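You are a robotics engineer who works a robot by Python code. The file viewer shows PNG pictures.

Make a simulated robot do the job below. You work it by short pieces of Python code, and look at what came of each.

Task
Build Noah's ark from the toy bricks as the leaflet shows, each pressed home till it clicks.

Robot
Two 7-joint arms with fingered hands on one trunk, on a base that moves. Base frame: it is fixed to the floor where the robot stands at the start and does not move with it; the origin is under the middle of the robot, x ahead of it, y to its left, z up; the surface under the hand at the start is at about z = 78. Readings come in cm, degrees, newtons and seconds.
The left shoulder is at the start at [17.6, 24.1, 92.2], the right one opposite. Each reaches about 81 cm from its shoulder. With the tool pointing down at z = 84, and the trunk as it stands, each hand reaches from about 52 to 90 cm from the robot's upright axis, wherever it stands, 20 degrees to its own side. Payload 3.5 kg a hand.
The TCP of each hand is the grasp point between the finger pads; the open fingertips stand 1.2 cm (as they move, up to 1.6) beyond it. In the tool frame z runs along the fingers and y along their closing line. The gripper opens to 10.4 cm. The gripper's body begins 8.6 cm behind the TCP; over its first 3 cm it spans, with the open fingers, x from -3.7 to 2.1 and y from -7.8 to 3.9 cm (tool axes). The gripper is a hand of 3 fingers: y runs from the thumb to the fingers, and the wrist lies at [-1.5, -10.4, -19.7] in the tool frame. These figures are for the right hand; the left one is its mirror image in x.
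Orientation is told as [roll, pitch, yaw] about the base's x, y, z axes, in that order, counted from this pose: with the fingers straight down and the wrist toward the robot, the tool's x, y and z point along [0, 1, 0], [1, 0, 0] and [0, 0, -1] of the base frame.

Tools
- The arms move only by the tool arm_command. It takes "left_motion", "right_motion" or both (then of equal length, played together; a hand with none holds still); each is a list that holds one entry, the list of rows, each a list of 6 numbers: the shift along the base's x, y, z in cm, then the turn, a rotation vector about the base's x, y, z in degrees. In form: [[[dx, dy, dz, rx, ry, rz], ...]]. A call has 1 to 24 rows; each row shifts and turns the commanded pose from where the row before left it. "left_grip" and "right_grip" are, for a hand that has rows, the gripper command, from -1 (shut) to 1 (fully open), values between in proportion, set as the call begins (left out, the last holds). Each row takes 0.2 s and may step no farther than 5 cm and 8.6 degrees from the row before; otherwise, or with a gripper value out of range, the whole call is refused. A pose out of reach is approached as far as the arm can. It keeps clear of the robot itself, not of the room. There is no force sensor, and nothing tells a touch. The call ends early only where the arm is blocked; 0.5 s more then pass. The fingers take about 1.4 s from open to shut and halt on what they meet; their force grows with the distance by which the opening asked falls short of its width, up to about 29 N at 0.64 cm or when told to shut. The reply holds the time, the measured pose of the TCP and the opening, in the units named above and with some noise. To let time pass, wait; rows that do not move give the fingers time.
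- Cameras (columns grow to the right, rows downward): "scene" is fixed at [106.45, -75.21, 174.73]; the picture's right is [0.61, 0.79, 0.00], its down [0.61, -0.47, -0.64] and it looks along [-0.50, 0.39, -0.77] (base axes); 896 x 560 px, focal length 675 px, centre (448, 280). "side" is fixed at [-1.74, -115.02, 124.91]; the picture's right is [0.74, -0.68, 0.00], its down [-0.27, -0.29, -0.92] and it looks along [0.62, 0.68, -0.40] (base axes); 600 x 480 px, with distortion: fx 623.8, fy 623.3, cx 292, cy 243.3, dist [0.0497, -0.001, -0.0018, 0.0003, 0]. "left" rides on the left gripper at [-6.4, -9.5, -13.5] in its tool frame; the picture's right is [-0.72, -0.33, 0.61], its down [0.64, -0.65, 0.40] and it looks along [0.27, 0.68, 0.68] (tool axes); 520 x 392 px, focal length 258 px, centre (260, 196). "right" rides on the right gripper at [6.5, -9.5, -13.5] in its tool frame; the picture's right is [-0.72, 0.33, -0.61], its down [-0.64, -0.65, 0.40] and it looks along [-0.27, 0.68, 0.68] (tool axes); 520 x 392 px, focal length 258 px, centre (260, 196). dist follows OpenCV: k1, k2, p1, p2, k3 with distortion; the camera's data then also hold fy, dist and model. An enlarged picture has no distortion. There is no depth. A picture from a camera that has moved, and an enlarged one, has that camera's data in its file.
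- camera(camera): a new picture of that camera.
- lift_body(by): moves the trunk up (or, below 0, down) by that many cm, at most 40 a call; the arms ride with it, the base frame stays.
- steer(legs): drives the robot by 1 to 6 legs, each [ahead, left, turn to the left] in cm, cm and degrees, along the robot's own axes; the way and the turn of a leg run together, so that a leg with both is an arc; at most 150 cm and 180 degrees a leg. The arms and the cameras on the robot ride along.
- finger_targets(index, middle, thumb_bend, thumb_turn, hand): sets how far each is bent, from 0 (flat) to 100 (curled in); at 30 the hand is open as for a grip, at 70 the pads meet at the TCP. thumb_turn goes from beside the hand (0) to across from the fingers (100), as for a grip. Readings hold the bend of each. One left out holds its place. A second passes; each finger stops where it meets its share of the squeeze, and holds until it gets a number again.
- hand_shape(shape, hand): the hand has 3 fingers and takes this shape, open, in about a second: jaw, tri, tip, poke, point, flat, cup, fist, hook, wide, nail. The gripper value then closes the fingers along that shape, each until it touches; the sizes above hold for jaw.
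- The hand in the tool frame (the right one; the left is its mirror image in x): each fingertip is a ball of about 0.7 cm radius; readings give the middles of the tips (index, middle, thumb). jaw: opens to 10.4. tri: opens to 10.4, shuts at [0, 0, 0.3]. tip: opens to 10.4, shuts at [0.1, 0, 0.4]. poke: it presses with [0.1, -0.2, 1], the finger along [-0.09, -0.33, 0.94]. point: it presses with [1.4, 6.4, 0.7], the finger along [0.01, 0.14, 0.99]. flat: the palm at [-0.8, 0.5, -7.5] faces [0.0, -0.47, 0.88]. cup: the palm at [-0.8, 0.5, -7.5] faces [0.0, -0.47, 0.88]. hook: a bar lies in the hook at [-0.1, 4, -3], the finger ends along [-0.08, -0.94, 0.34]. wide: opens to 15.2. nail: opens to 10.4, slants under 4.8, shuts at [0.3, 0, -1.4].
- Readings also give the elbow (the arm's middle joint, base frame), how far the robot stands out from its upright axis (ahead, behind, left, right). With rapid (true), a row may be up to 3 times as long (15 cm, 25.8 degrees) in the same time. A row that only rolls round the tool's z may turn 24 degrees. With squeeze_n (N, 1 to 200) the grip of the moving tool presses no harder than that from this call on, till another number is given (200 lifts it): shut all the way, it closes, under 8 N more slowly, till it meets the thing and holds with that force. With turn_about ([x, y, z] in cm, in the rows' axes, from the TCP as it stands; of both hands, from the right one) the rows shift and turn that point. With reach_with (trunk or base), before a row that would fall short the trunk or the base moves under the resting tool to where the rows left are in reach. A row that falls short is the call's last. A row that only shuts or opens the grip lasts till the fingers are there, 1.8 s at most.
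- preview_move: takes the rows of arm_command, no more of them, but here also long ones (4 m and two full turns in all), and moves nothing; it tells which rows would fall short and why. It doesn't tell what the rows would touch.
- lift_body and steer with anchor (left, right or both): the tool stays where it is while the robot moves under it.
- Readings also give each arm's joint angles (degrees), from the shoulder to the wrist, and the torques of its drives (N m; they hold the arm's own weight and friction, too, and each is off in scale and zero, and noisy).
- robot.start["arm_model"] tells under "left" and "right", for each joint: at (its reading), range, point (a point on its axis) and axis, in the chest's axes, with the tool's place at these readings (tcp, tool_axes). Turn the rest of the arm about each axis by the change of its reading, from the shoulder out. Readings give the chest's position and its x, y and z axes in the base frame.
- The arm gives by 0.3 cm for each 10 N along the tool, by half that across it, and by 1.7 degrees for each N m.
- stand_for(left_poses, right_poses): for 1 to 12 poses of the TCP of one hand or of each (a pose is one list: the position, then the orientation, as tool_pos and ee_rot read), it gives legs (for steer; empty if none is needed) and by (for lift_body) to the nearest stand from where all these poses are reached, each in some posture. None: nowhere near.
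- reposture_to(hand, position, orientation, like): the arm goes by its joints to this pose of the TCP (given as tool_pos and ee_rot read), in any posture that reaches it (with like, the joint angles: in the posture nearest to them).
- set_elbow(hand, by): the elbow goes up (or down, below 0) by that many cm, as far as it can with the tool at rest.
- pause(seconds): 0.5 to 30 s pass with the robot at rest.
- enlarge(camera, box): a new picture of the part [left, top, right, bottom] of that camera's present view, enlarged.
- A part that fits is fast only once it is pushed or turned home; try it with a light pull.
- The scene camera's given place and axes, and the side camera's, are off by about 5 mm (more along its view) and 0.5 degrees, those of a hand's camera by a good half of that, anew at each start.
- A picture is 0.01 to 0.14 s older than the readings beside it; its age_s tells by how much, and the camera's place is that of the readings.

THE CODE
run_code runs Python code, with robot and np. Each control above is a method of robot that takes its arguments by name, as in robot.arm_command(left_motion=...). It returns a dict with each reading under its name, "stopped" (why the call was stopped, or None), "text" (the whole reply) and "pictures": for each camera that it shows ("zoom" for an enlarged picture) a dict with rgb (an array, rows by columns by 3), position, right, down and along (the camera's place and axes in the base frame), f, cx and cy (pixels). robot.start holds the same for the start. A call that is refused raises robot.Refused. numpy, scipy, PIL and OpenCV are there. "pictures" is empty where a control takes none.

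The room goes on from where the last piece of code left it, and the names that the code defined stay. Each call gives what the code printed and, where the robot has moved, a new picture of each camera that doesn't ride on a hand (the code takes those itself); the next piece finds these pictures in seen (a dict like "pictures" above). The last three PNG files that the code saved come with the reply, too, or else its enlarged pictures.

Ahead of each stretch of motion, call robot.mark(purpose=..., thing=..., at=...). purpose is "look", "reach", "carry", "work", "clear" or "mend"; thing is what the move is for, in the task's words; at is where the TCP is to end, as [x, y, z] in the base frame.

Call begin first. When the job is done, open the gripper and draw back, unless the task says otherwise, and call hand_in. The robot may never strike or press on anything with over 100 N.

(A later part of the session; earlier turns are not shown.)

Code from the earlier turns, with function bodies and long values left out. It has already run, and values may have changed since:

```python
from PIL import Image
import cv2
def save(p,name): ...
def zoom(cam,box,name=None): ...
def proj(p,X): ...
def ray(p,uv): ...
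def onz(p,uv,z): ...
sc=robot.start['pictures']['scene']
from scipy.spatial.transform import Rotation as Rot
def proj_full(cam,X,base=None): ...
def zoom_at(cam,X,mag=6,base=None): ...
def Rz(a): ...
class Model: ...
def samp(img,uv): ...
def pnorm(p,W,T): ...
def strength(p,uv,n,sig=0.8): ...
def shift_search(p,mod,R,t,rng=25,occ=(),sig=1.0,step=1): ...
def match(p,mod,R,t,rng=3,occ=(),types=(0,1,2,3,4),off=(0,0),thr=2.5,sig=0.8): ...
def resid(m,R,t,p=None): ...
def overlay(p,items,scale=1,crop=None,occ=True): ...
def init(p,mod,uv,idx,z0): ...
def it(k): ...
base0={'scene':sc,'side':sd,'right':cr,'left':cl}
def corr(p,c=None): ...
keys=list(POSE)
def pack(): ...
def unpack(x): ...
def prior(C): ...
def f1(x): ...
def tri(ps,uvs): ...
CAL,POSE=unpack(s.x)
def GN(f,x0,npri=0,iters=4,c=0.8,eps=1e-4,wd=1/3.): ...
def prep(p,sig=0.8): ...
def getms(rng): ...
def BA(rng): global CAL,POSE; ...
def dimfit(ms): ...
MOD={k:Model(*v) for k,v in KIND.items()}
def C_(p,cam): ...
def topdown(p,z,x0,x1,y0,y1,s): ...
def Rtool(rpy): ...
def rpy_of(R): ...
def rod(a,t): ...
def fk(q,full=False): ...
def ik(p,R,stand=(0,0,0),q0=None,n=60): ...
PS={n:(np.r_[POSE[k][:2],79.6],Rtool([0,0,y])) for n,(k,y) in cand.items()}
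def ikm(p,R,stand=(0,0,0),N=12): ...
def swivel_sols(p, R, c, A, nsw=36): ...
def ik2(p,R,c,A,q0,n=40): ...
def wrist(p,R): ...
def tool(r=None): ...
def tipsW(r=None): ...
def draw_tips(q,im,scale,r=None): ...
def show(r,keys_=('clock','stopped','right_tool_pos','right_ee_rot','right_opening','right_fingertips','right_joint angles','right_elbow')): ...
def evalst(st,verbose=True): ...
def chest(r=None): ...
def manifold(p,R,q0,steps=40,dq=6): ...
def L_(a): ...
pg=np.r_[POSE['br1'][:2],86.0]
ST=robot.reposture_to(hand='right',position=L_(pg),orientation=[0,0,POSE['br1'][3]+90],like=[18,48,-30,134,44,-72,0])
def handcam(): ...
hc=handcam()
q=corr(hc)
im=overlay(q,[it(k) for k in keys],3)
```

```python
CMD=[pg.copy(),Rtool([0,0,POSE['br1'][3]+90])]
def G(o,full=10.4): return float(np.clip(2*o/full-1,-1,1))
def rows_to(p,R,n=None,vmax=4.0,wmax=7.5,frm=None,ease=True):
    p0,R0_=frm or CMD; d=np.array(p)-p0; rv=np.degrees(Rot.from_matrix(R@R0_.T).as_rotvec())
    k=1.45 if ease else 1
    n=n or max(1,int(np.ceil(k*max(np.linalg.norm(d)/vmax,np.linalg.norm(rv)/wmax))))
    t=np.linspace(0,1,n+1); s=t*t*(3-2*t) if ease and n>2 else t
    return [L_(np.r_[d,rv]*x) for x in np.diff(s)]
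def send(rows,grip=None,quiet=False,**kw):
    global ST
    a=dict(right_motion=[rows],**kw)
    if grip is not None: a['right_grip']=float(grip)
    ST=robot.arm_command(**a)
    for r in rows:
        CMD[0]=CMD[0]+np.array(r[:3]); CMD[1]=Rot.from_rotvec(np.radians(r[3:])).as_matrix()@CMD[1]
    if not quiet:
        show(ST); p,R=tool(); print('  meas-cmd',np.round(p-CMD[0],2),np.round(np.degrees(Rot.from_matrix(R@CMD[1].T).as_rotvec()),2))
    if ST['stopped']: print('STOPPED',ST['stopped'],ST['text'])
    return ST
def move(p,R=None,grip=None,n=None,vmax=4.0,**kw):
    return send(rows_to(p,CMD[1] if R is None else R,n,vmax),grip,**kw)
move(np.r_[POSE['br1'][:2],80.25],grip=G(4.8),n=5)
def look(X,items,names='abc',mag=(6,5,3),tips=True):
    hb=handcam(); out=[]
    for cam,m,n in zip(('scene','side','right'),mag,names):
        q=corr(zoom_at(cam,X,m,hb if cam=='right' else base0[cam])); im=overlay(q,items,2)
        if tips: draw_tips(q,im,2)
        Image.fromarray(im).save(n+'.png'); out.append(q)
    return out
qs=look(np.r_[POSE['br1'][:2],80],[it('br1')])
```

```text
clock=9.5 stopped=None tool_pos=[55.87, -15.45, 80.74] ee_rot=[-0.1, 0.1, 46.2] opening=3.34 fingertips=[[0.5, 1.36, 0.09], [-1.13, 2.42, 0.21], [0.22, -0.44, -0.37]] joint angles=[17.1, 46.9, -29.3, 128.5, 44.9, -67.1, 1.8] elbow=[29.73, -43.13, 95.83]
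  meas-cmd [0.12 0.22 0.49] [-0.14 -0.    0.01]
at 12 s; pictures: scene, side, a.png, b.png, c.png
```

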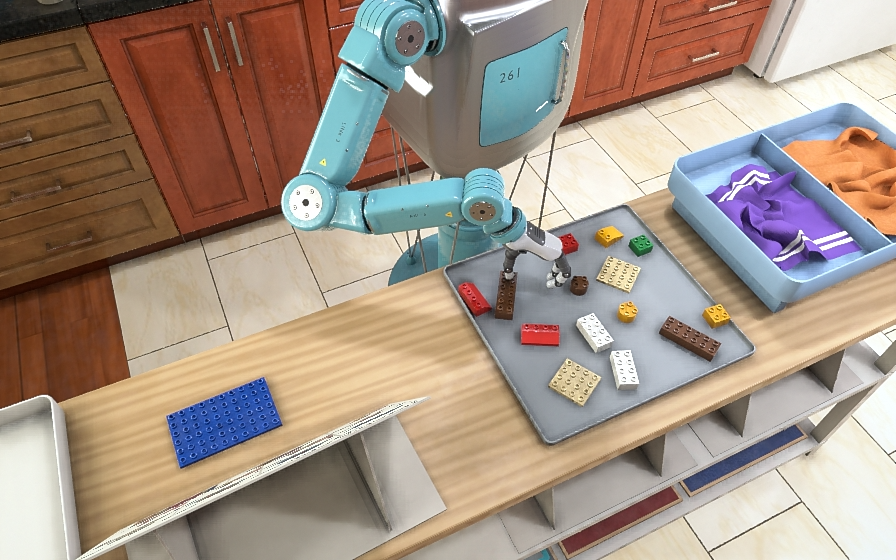

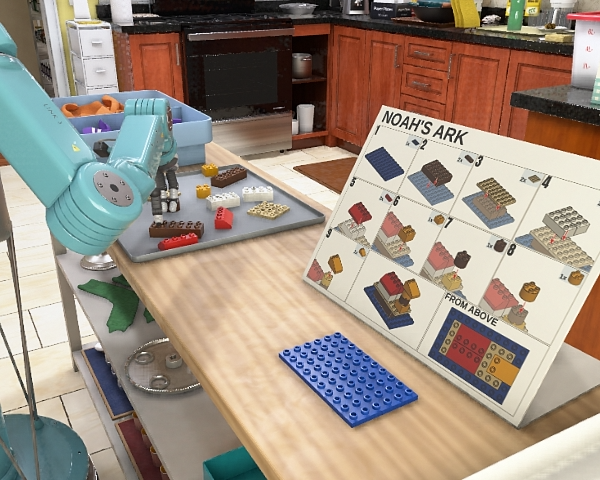

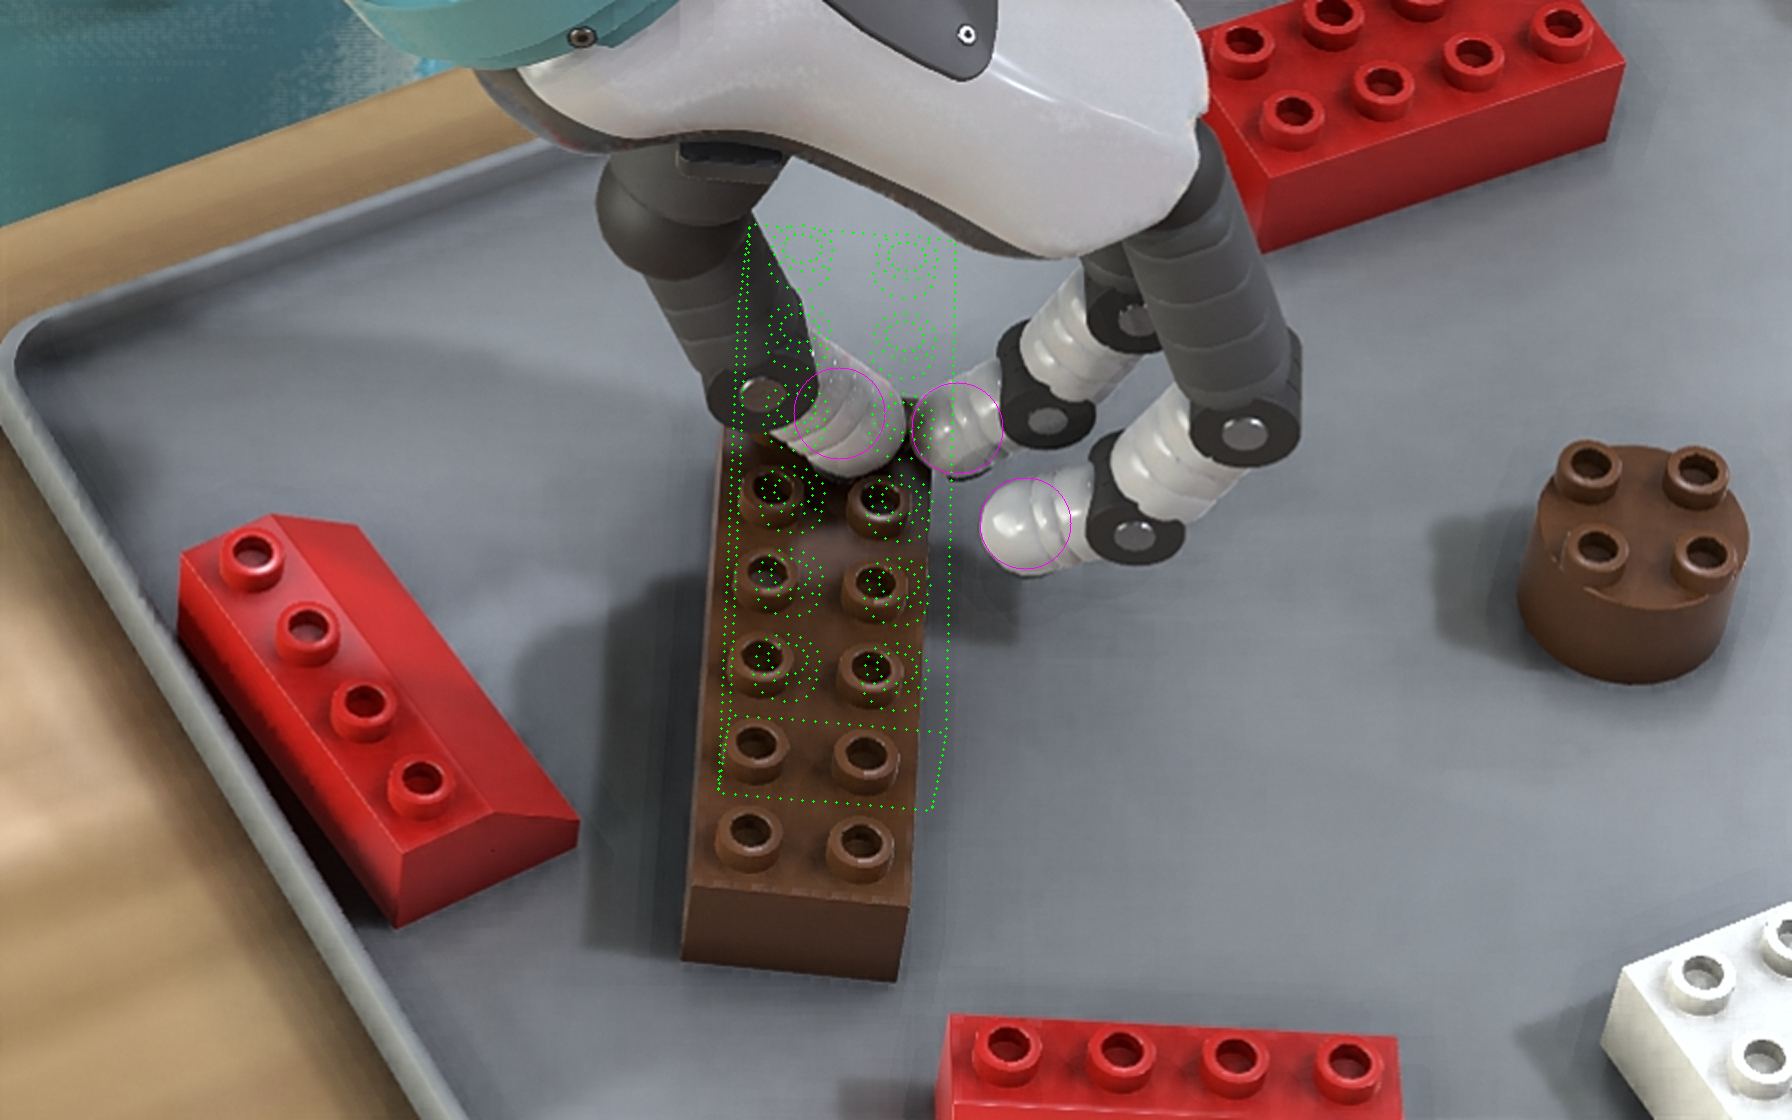

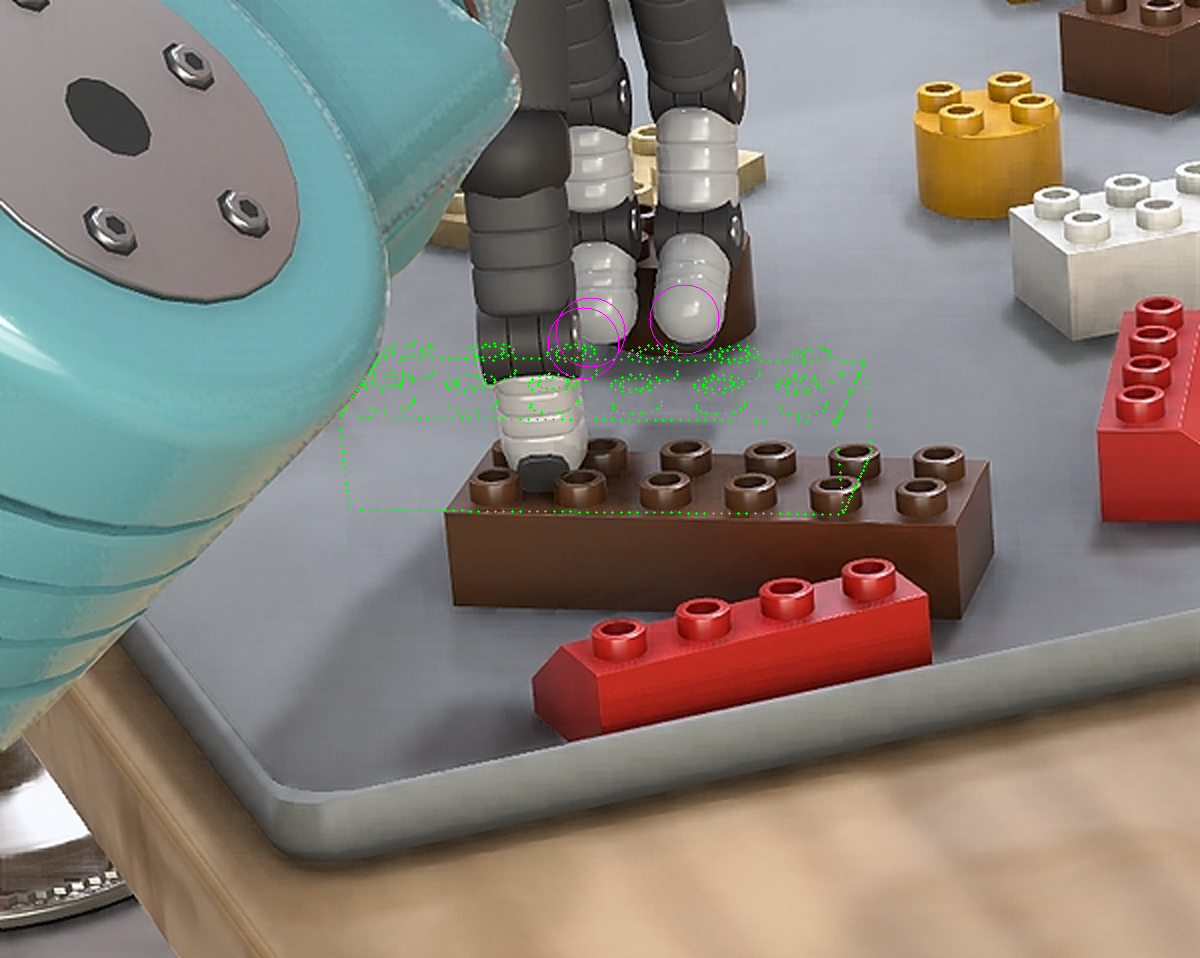

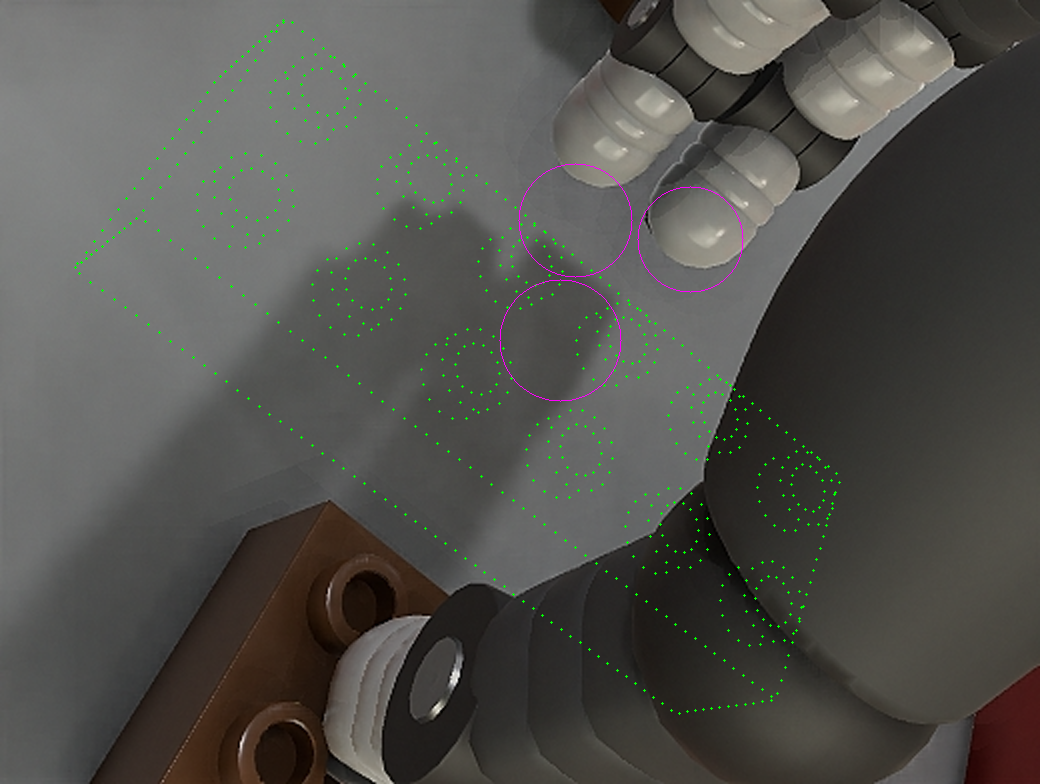

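```python
print(ST['text'])
ST=robot.pause(seconds=0.5); print(ST['text'])
qs=look(np.r_[54,-18,80],[],mag=(6,5,2))
```

```text
clock: 9.5
left_tool_pos: [55.17, 4.45, 152.95]
left_ee_rot: [-0.2, -15.7, 0.1]
left_opening: 10.4
left_shape: jaw
left_bend: [30.0, 30.0, 30.0, 97.0]
left_fingertips: [[-0.56, 5.79, 0.3], [1.17, 5.96, 0.39], [0.03, -5.9, 0.25]]
left_joint angles: [166.6, -14.4, -48.7, 16.8, 57.5, -114.2, 29.4]
left_joint torques: [6.2, 3.34, 0.08, 0.67, -0.51, 0.72, -0.02]
left_elbow: [32.96, 16.68, 144.17]
right_tool_pos: [55.87, -15.45, 80.74]
right_ee_rot: [-0.1, 0.1, 46.2]
right_opening: 3.34
right_shape: jaw
right_bend: [69.0, 58.0, 87.0, 100.0]
right_fingertips: [[0.5, 1.36, 0.09], [-1.13, 2.42, 0.21], [0.22, -0.44, -0.37]]
right_joint angles: [17.1, 46.9, -29.3, 128.5, 44.9, -67.1, 1.8]
right_joint torques: [0.56, 5.55, 0.64, 0.55, -0.24, -1.0, -0.12]
right_elbow: [29.73, -43.13, 95.83]
right joints allow a turn about the tool's z of: [100.0, -210.0]
trunk travel left (down, up): [-26.6, 48.8]
robot x, y, heading: [16.61, 1.84, -0.3]
stands out: [45.7, 24.0, 30.5, 52.6]
chest position: [22.13, 2.14, 117.06]
chest axes: [[0.9877, 0.0033, -0.1566], [-0.0034, 1.0, -0.0005], [0.1566, 0.001, 0.9877]]
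clock: 13.6
left_tool_pos: [54.98, 4.43, 153.12]
left_ee_rot: [-0.2, -15.8, 0.1]
left_opening: 10.4
left_shape: jaw
left_bend: [30.0, 30.0, 30.0, 97.0]
left_fingertips: [[-0.56, 5.79, 0.3], [1.17, 5.96, 0.39], [0.03, -5.9, 0.25]]
left_joint angles: [166.7, -14.4, -48.7, 16.8, 57.5, -114.2, 29.4]
left_joint torques: [5.19, 3.65, -0.03, 0.77, -0.53, 0.73, 0.03]
left_elbow: [32.96, 16.68, 144.17]
right_tool_pos: [56.01, -15.39, 81.46]
right_ee_rot: [-0.2, 0.1, 46.2]
right_opening: 4.39
right_shape: jaw
right_bend: [51.0, 51.0, 56.0, 100.0]
right_fingertips: [[0.6, 3.09, 0.4], [-1.12, 3.12, 0.47], [0.03, -2.42, 0.15]]
right_joint angles: [17.9, 46.9, -29.1, 129.0, 45.3, -68.1, 2.1]
right_joint torques: [-2.79, 5.29, -2.71, -2.59, 0.0, -2.03, -0.13]
right_elbow: [30.22, -42.95, 95.78]
trunk travel left (down, up): [-26.6, 48.8]
robot x, y, heading: [16.61, 1.84, -0.3]
stands out: [45.5, 24.0, 30.5, 52.6]
chest position: [22.06, 2.17, 117.1]
chest axes: [[0.9878, 0.0032, -0.1554], [-0.0034, 1.0, -0.0007], [0.1554, 0.0012, 0.9878]]
at 14 s; pictures: scene, side, a.png, b.png, c.png
```

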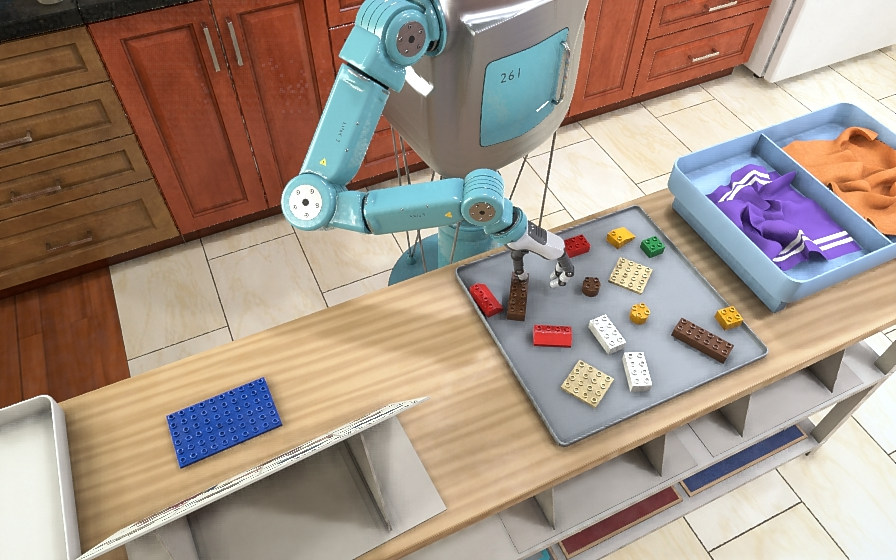

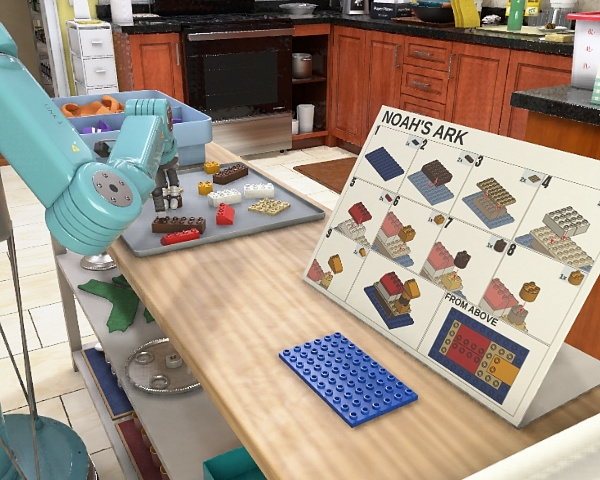

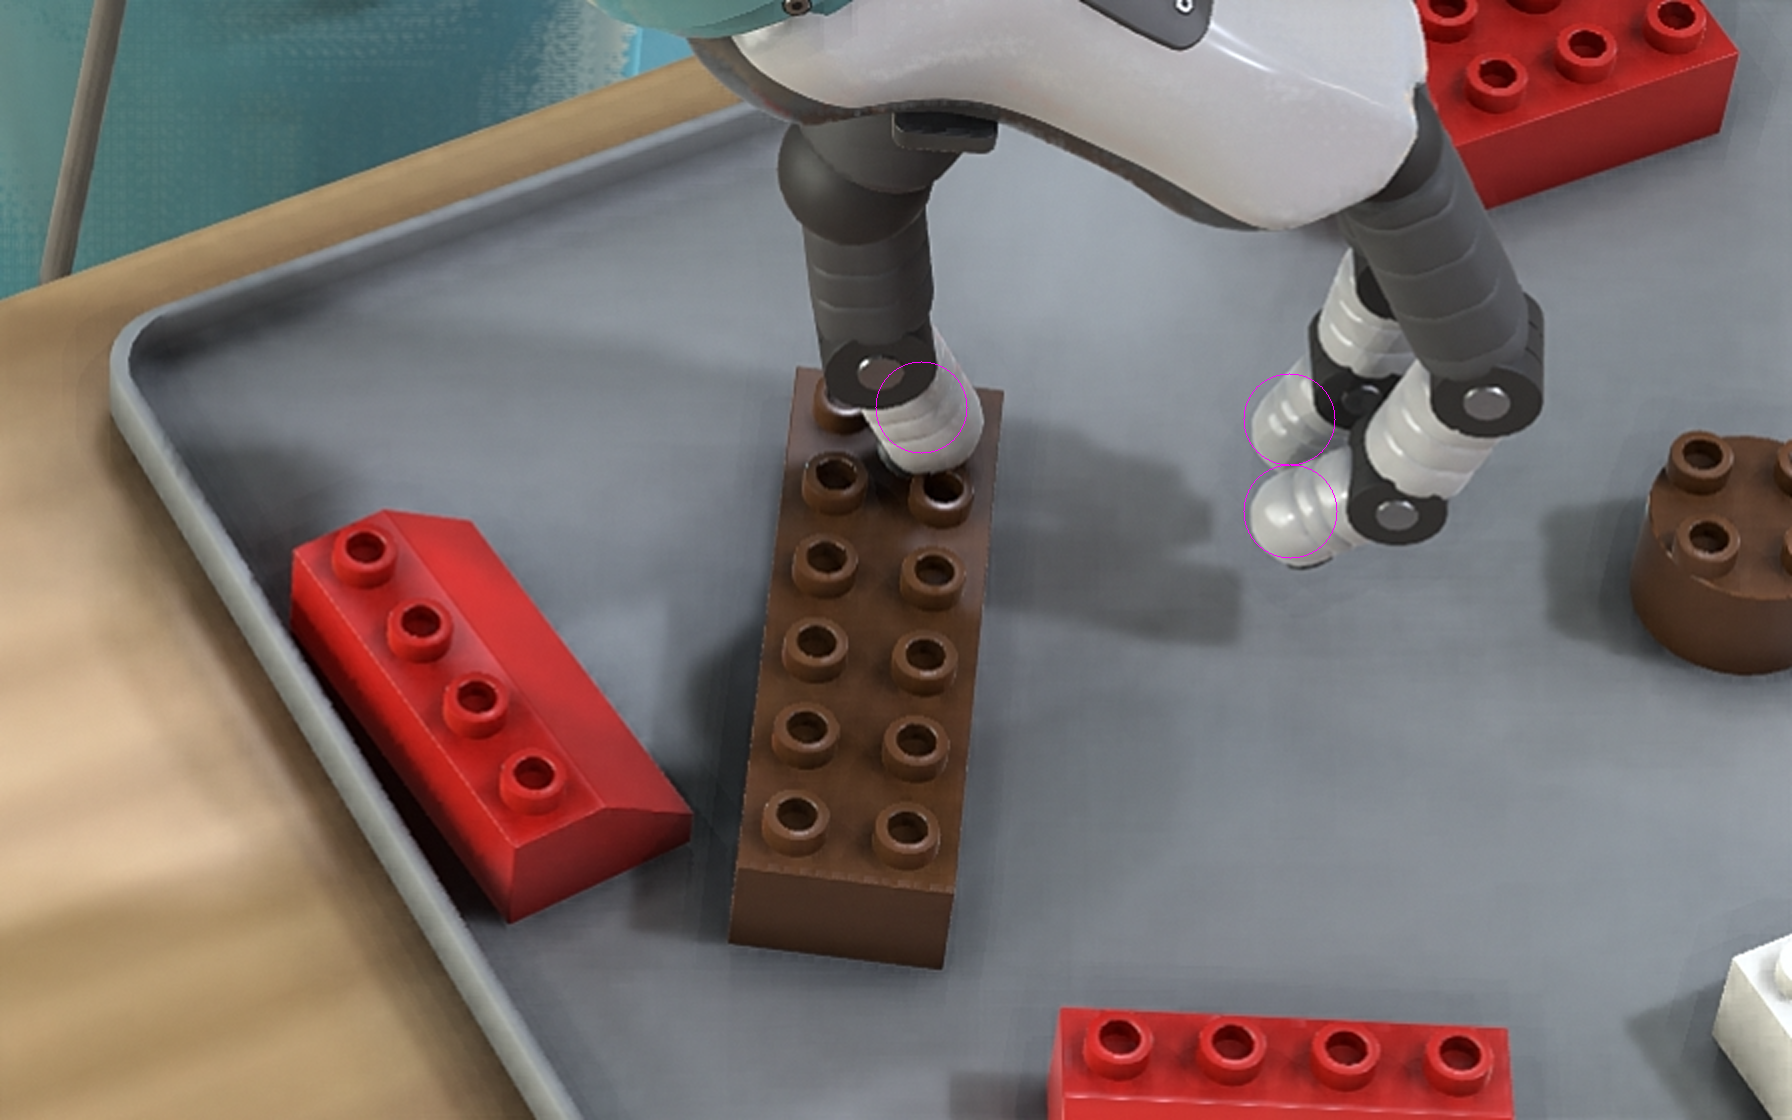

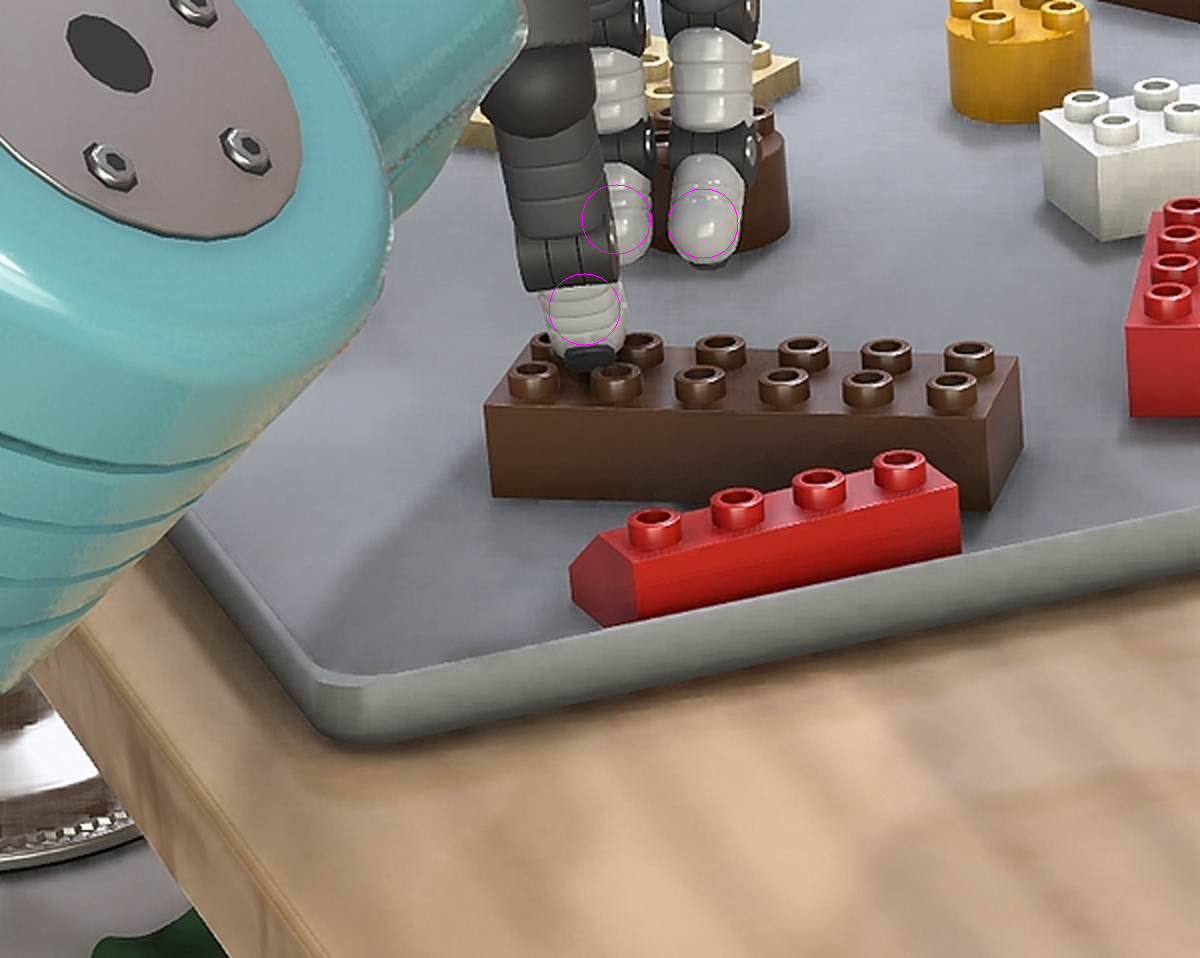

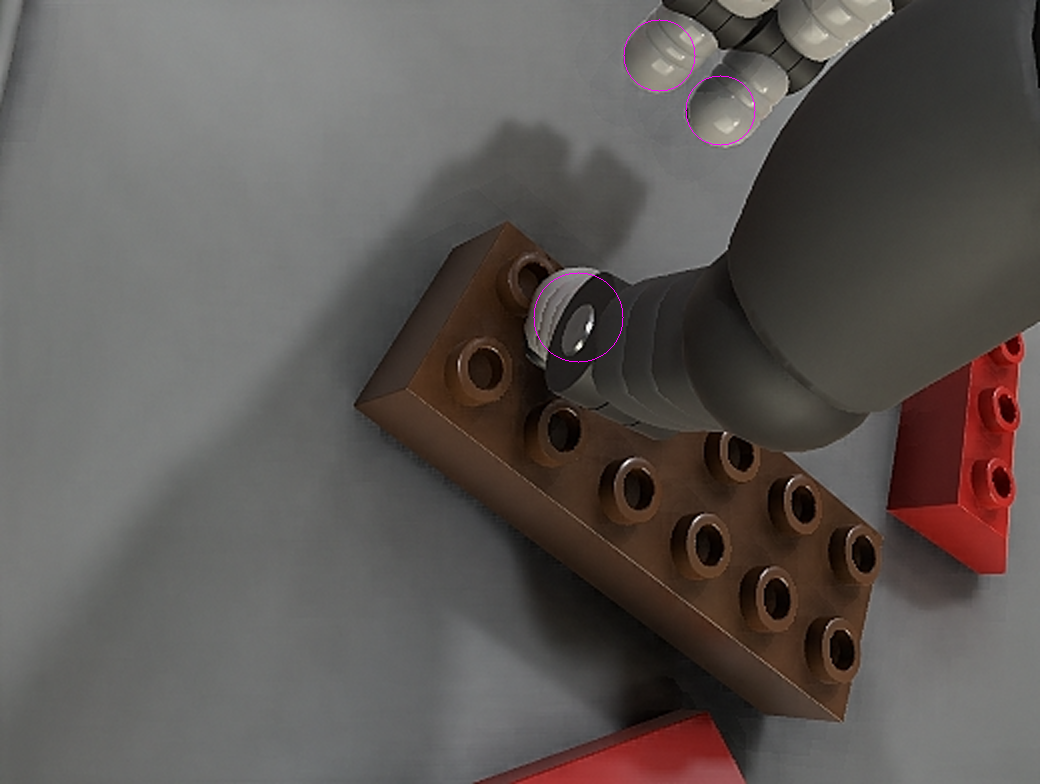

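```python
import glob,os
fs=sorted(glob.glob('*.png'),key=os.path.getmtime); print(fs[-24:])
def fit_flat(k,ps,rngs=(3,2,2),x0=None):
    x=np.array(POSE[k] if x0 is None else x0,float)
    for rng in rngs:
        ms=[match(p,MOD[k],Rz(x[3]),x[:3],rng=rng) for p in ps]; ms=[m for m in ms if len(m['X'])>10]
        f=lambda y: np.concatenate([resid(m,Rz(y[2]),np.r_[y[:2],x[2]]) for m in ms])
        y,_=GN(f,x[[0,1,3]],iters=3); x[[0,1,3]]=y
    return x,float(np.median(np.abs(f(y))))
def relocate(k,rng=130,dyaw=(0,),x0=None):
    x=np.array(POSE[k] if x0 is None else x0,float)
    p=corr(zoom_at('scene',x[:3]+[0,0,1],6,sc)); prep(p)
    best=None
    for dy in dyaw:
        off,s_=shift_search(p,MOD[k],Rz(x[3]+dy),x[:3],rng=rng,sig=1.2,step=2)
        if best is None or s_>best[0]: best=(s_,off,dy)
    c=x[:3]+[0,0,MOD[k].h]; x[:2]=onz(p,proj(p,c)+best[1],c[2])[:2]; x[3]+=best[2]
    return fit_flat(k,[p],(4,3,2),x)+(best[0],p)
NEW={}
for k in keys:
    x,e_,s_,p=relocate(k,dyaw=(-4,-2,0,2,4),rng=130 if k!='base' else 20); NEW[k]=x; print(k,np.round(x,2),np.round(x-POSE[k],2),round(e_,2),round(s_,2))
```

```text
['d.png', 'a.png', 'b.png', 'c.png']
base [ 45.97 -72.4   77.78  78.85] [ 0.   -0.    0.   -0.01] 0.25 5.31
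br1 [ 56.29 -19.71  78.17 -46.59] [ 0.54 -4.04  0.   -2.78] 0.25 2.9
sl1 [ 53.3  -24.54  78.17 171.43] [ 0.69  1.02  0.   -1.29] 0.51 3.89
rb [ 62.86  -7.9   78.17 -41.6 ] [ 0.92  1.    0.   -0.48] 0.27 4.09
sl2 [ 66.41 -20.87  78.17  48.93] [ 0.75  0.95  0.   -0.58] 0.44 4.49
wh1 [ 71.87 -13.19  78.17 -13.18] [ 0.85  0.89  0.   -0.06] 0.25 5.14
wh2 [ 80.08 -14.73  78.17 -35.08] [0.84 0.82 0.   0.27] 0.25 4.15
tan1 [ 76.48 -22.48  78.17 -73.47] [ 0.68  0.75  0.   -0.76] 0.25 5.1
tan2 [ 65.12   0.27  78.17 -66.55] [ 0.99  0.96  0.   -0.63] 0.25 5.71
br2 [82.69 -1.22 78.17 14.64] [ 0.95  0.76  0.   -0.44] 0.25 4.54
ye [ 82.55   6.17  78.17 -18.64] [1.06 0.74 0.   0.59] 0.25 5.11
ry [ 72.37  -5.56  78.17 -17.87] [ 0.92  0.88  0.   -0.63] 0.26 5.31
head [  57.53    5.81   78.17 -180.64] [ 1.06  1.06  0.   -0.09] 0.46 4.84
red [53.77 -4.01 78.17 74.97] [ 0.99  1.14  0.   -0.44] 0.25 3.57
green [ 63.13   8.42  78.17 -12.77] [ 1.07  0.95  0.   -0.51] 0.26 5.29
at 14 s; pictures: 149_zoom.png, 150_zoom.png, 151_zoom.png
```

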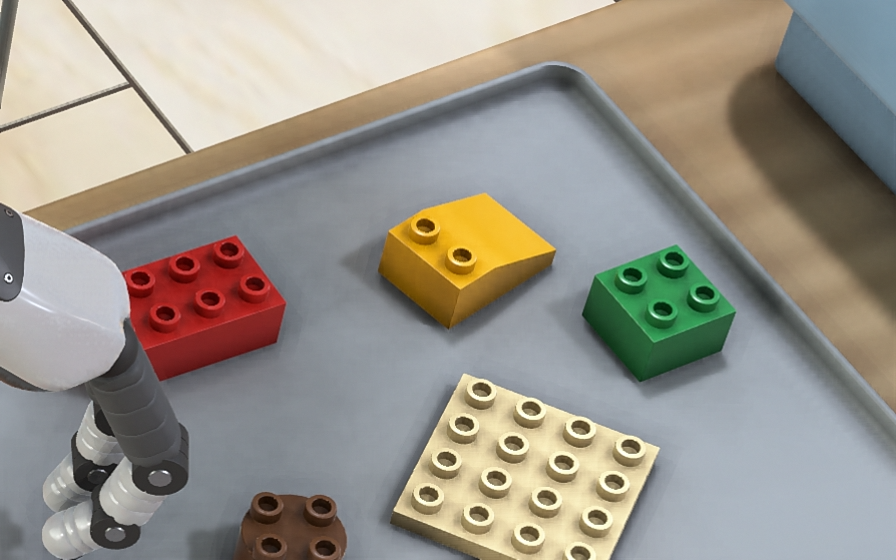

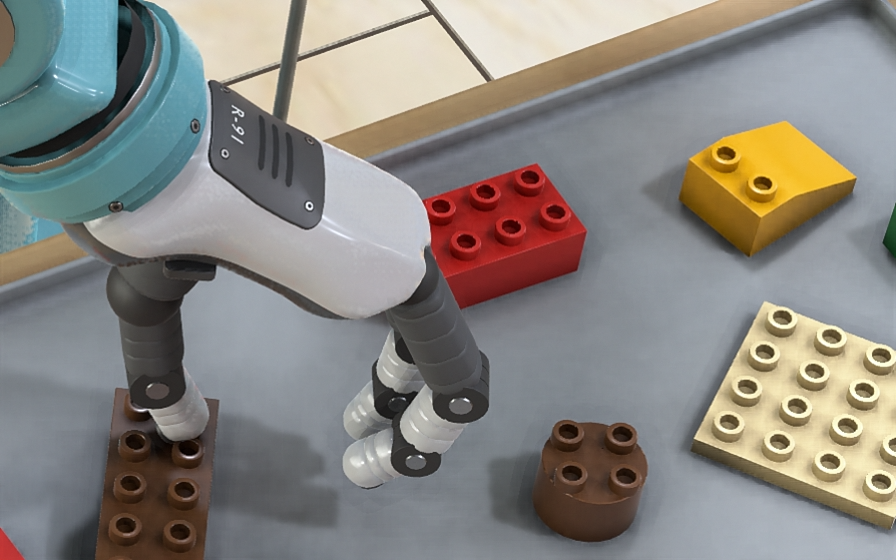

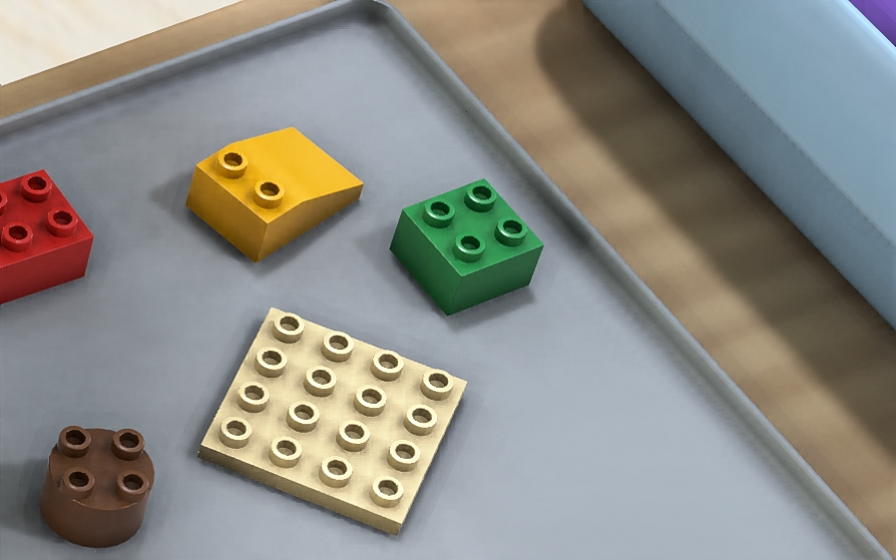

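```python
POSE={k:list(v) for k,v in NEW.items()}
robot.mark(purpose='mend',thing='first brown 2x6 brick',at=L_(np.r_[POSE['br1'][:2],84.0]))
r1=rows_to(CMD[0]+[0,0,3.4],CMD[1],n=4)
frm=[CMD[0]+[0,0,3.4],CMD[1]]
r2=rows_to(np.r_[POSE['br1'][:2],84.0],Rtool([0,0,POSE['br1'][3]+90]),n=4,frm=frm)
send(r1+r2); print(ST['right_bend'])
for k in ('br1','sl1','sl2','red'):
    x,e_,s_,p=relocate(k,dyaw=(-3,0,3),rng=50); print(k,np.round(x,2),np.round(x-POSE[k],2),round(e_,2),round(s_,2)); POSE[k]=list(x)
qs=look(np.r_[POSE['br1'][:2],81.5],[it('br1'),it('sl1')],mag=(6,6,2))
```

```text
clock=15.6 stopped=None tool_pos=[56.23, -19.68, 84.01] ee_rot=[0.0, -0.2, 43.4] opening=4.81 fingertips=[[0.6, 3.09, 0.4], [-1.12, 3.12, 0.47], [-0.06, -3.2, 0.33]] joint angles=[15.2, 54.9, -21.6, 130.9, 53.2, -65.8, 2.5] elbow=[29.15, -46.16, 99.0]
  meas-cmd [-0.06  0.03  0.01] [ 0.14 -0.15 -0.01]
[51.0, 51.0, 51.0, 100.0]
br1 [ 55.06 -20.62  78.17 -45.01] [-1.23 -0.91  0.    1.58] 0.26 3.51
sl1 [ 52.76 -24.92  78.17 168.72] [-0.54 -0.37  0.   -2.71] 0.48 4.39
sl2 [ 66.41 -20.87  78.17  48.92] [-0.01 -0.    0.   -0.  ] 0.49 4.69
red [53.76 -4.01 78.17 74.95] [-0.01 -0.    0.   -0.02] 0.25 4.64
at 16 s; pictures: scene, side, a.png, b.png, c.png
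```

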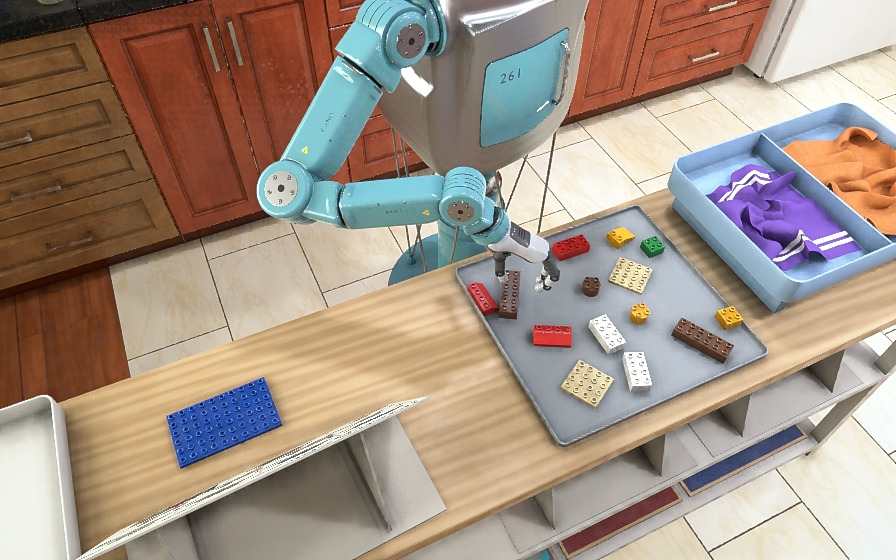

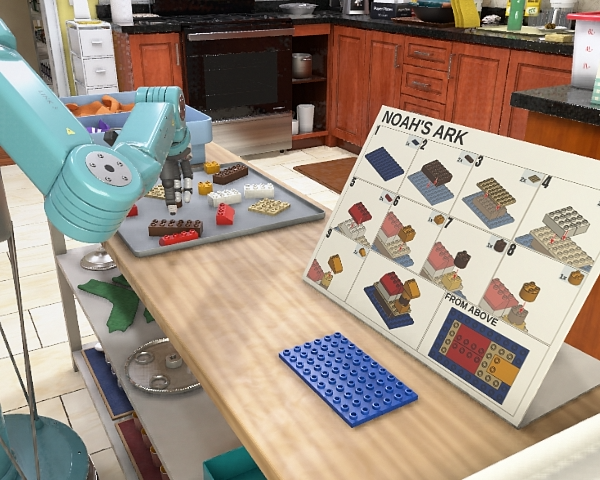

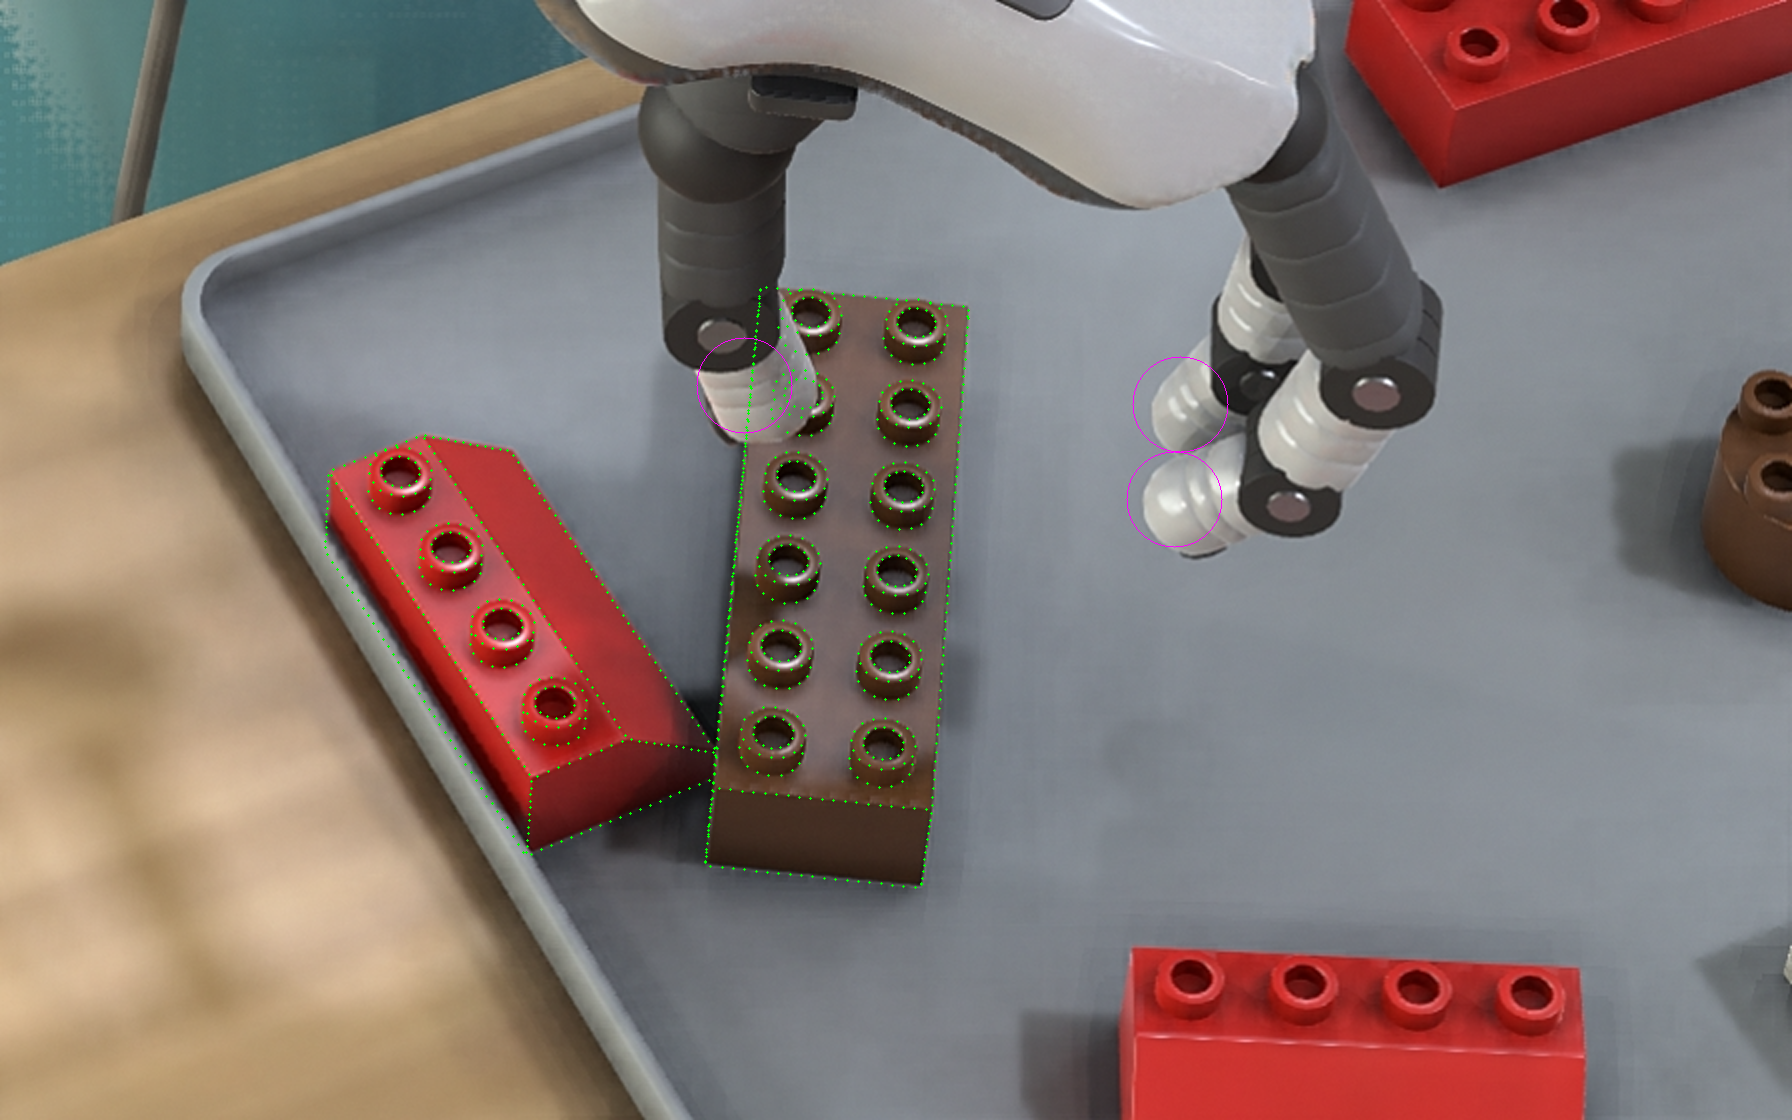

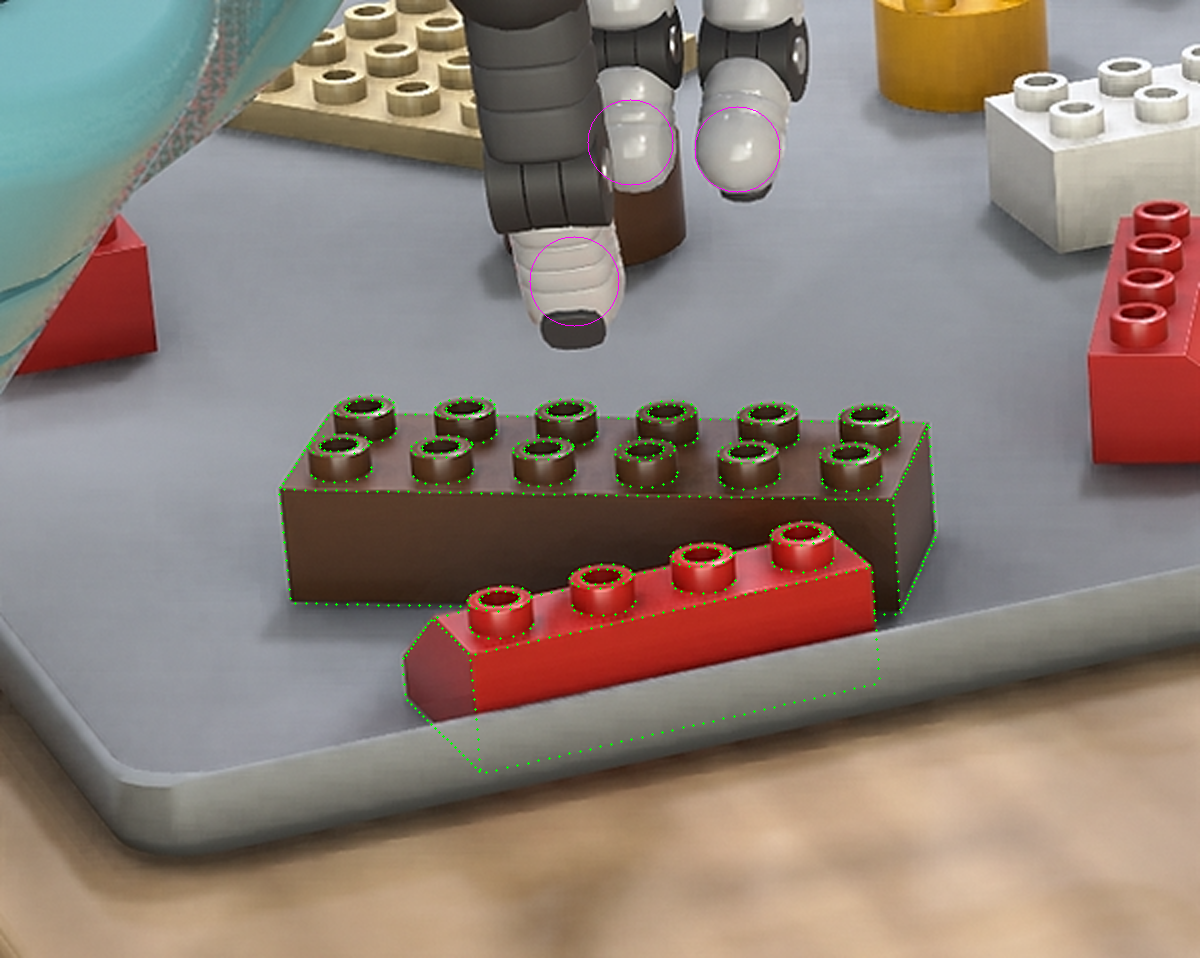

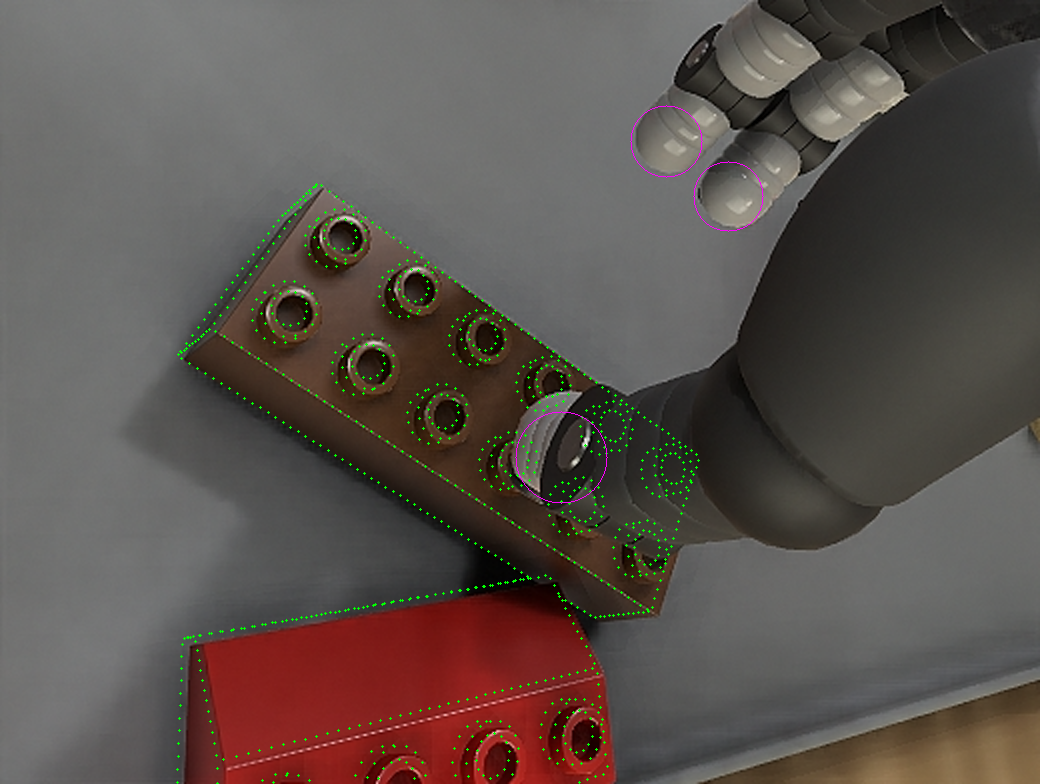

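```python
D=np.array([-0.15,-0.17,0.12])
def tipsW(r=None):
    r=r or ST; p,R=tool(r); return np.array(r['right_fingertips'])@R.T+p
def draw_tips(q,im,scale,r=None):
    for T in tipsW(r):
        if q['cam']!='right': T=T-D
        c=proj(q,T)*scale; rad=0.7*q['f']/((T-q['position'])@q['along'])*scale
        cv2.circle(im,(int(c[0]),int(c[1])),int(rad),(255,0,255),1)
    return im
Rg=Rtool([0,0,POSE['br1'][3]+90])
g=np.array(POSE['br1'][:3])+D+Rg@np.array([0.5,0.05,0])+[0,0,1.95]
robot.mark(purpose='reach',thing='first brown 2x6 brick',at=L_(g))
w=g+[0,0,3.0]
send(rows_to(w,Rg,n=3)+rows_to(g+[0,0,1.6],Rg,n=3,frm=[w,Rg]))
qs=look(np.r_[POSE['br1'][:2],80.5],[it('br1'),it('sl1')],mag=(6,6,3))
```

```text
clock=17.1 stopped=None tool_pos=[54.61, -20.43, 81.75] ee_rot=[-0.1, -0.1, 45.2] opening=4.81 fingertips=[[0.6, 3.09, 0.4], [-1.12, 3.12, 0.47], [-0.06, -3.2, 0.33]] joint angles=[9.0, 57.4, -20.9, 130.9, 52.7, -60.1, -0.5] elbow=[26.87, -47.12, 99.63]
  meas-cmd [ 0.02 -0.03 -0.09] [ 0.   -0.14  0.21]
at 17 s; pictures: scene, side, a.png, b.png, c.png
```

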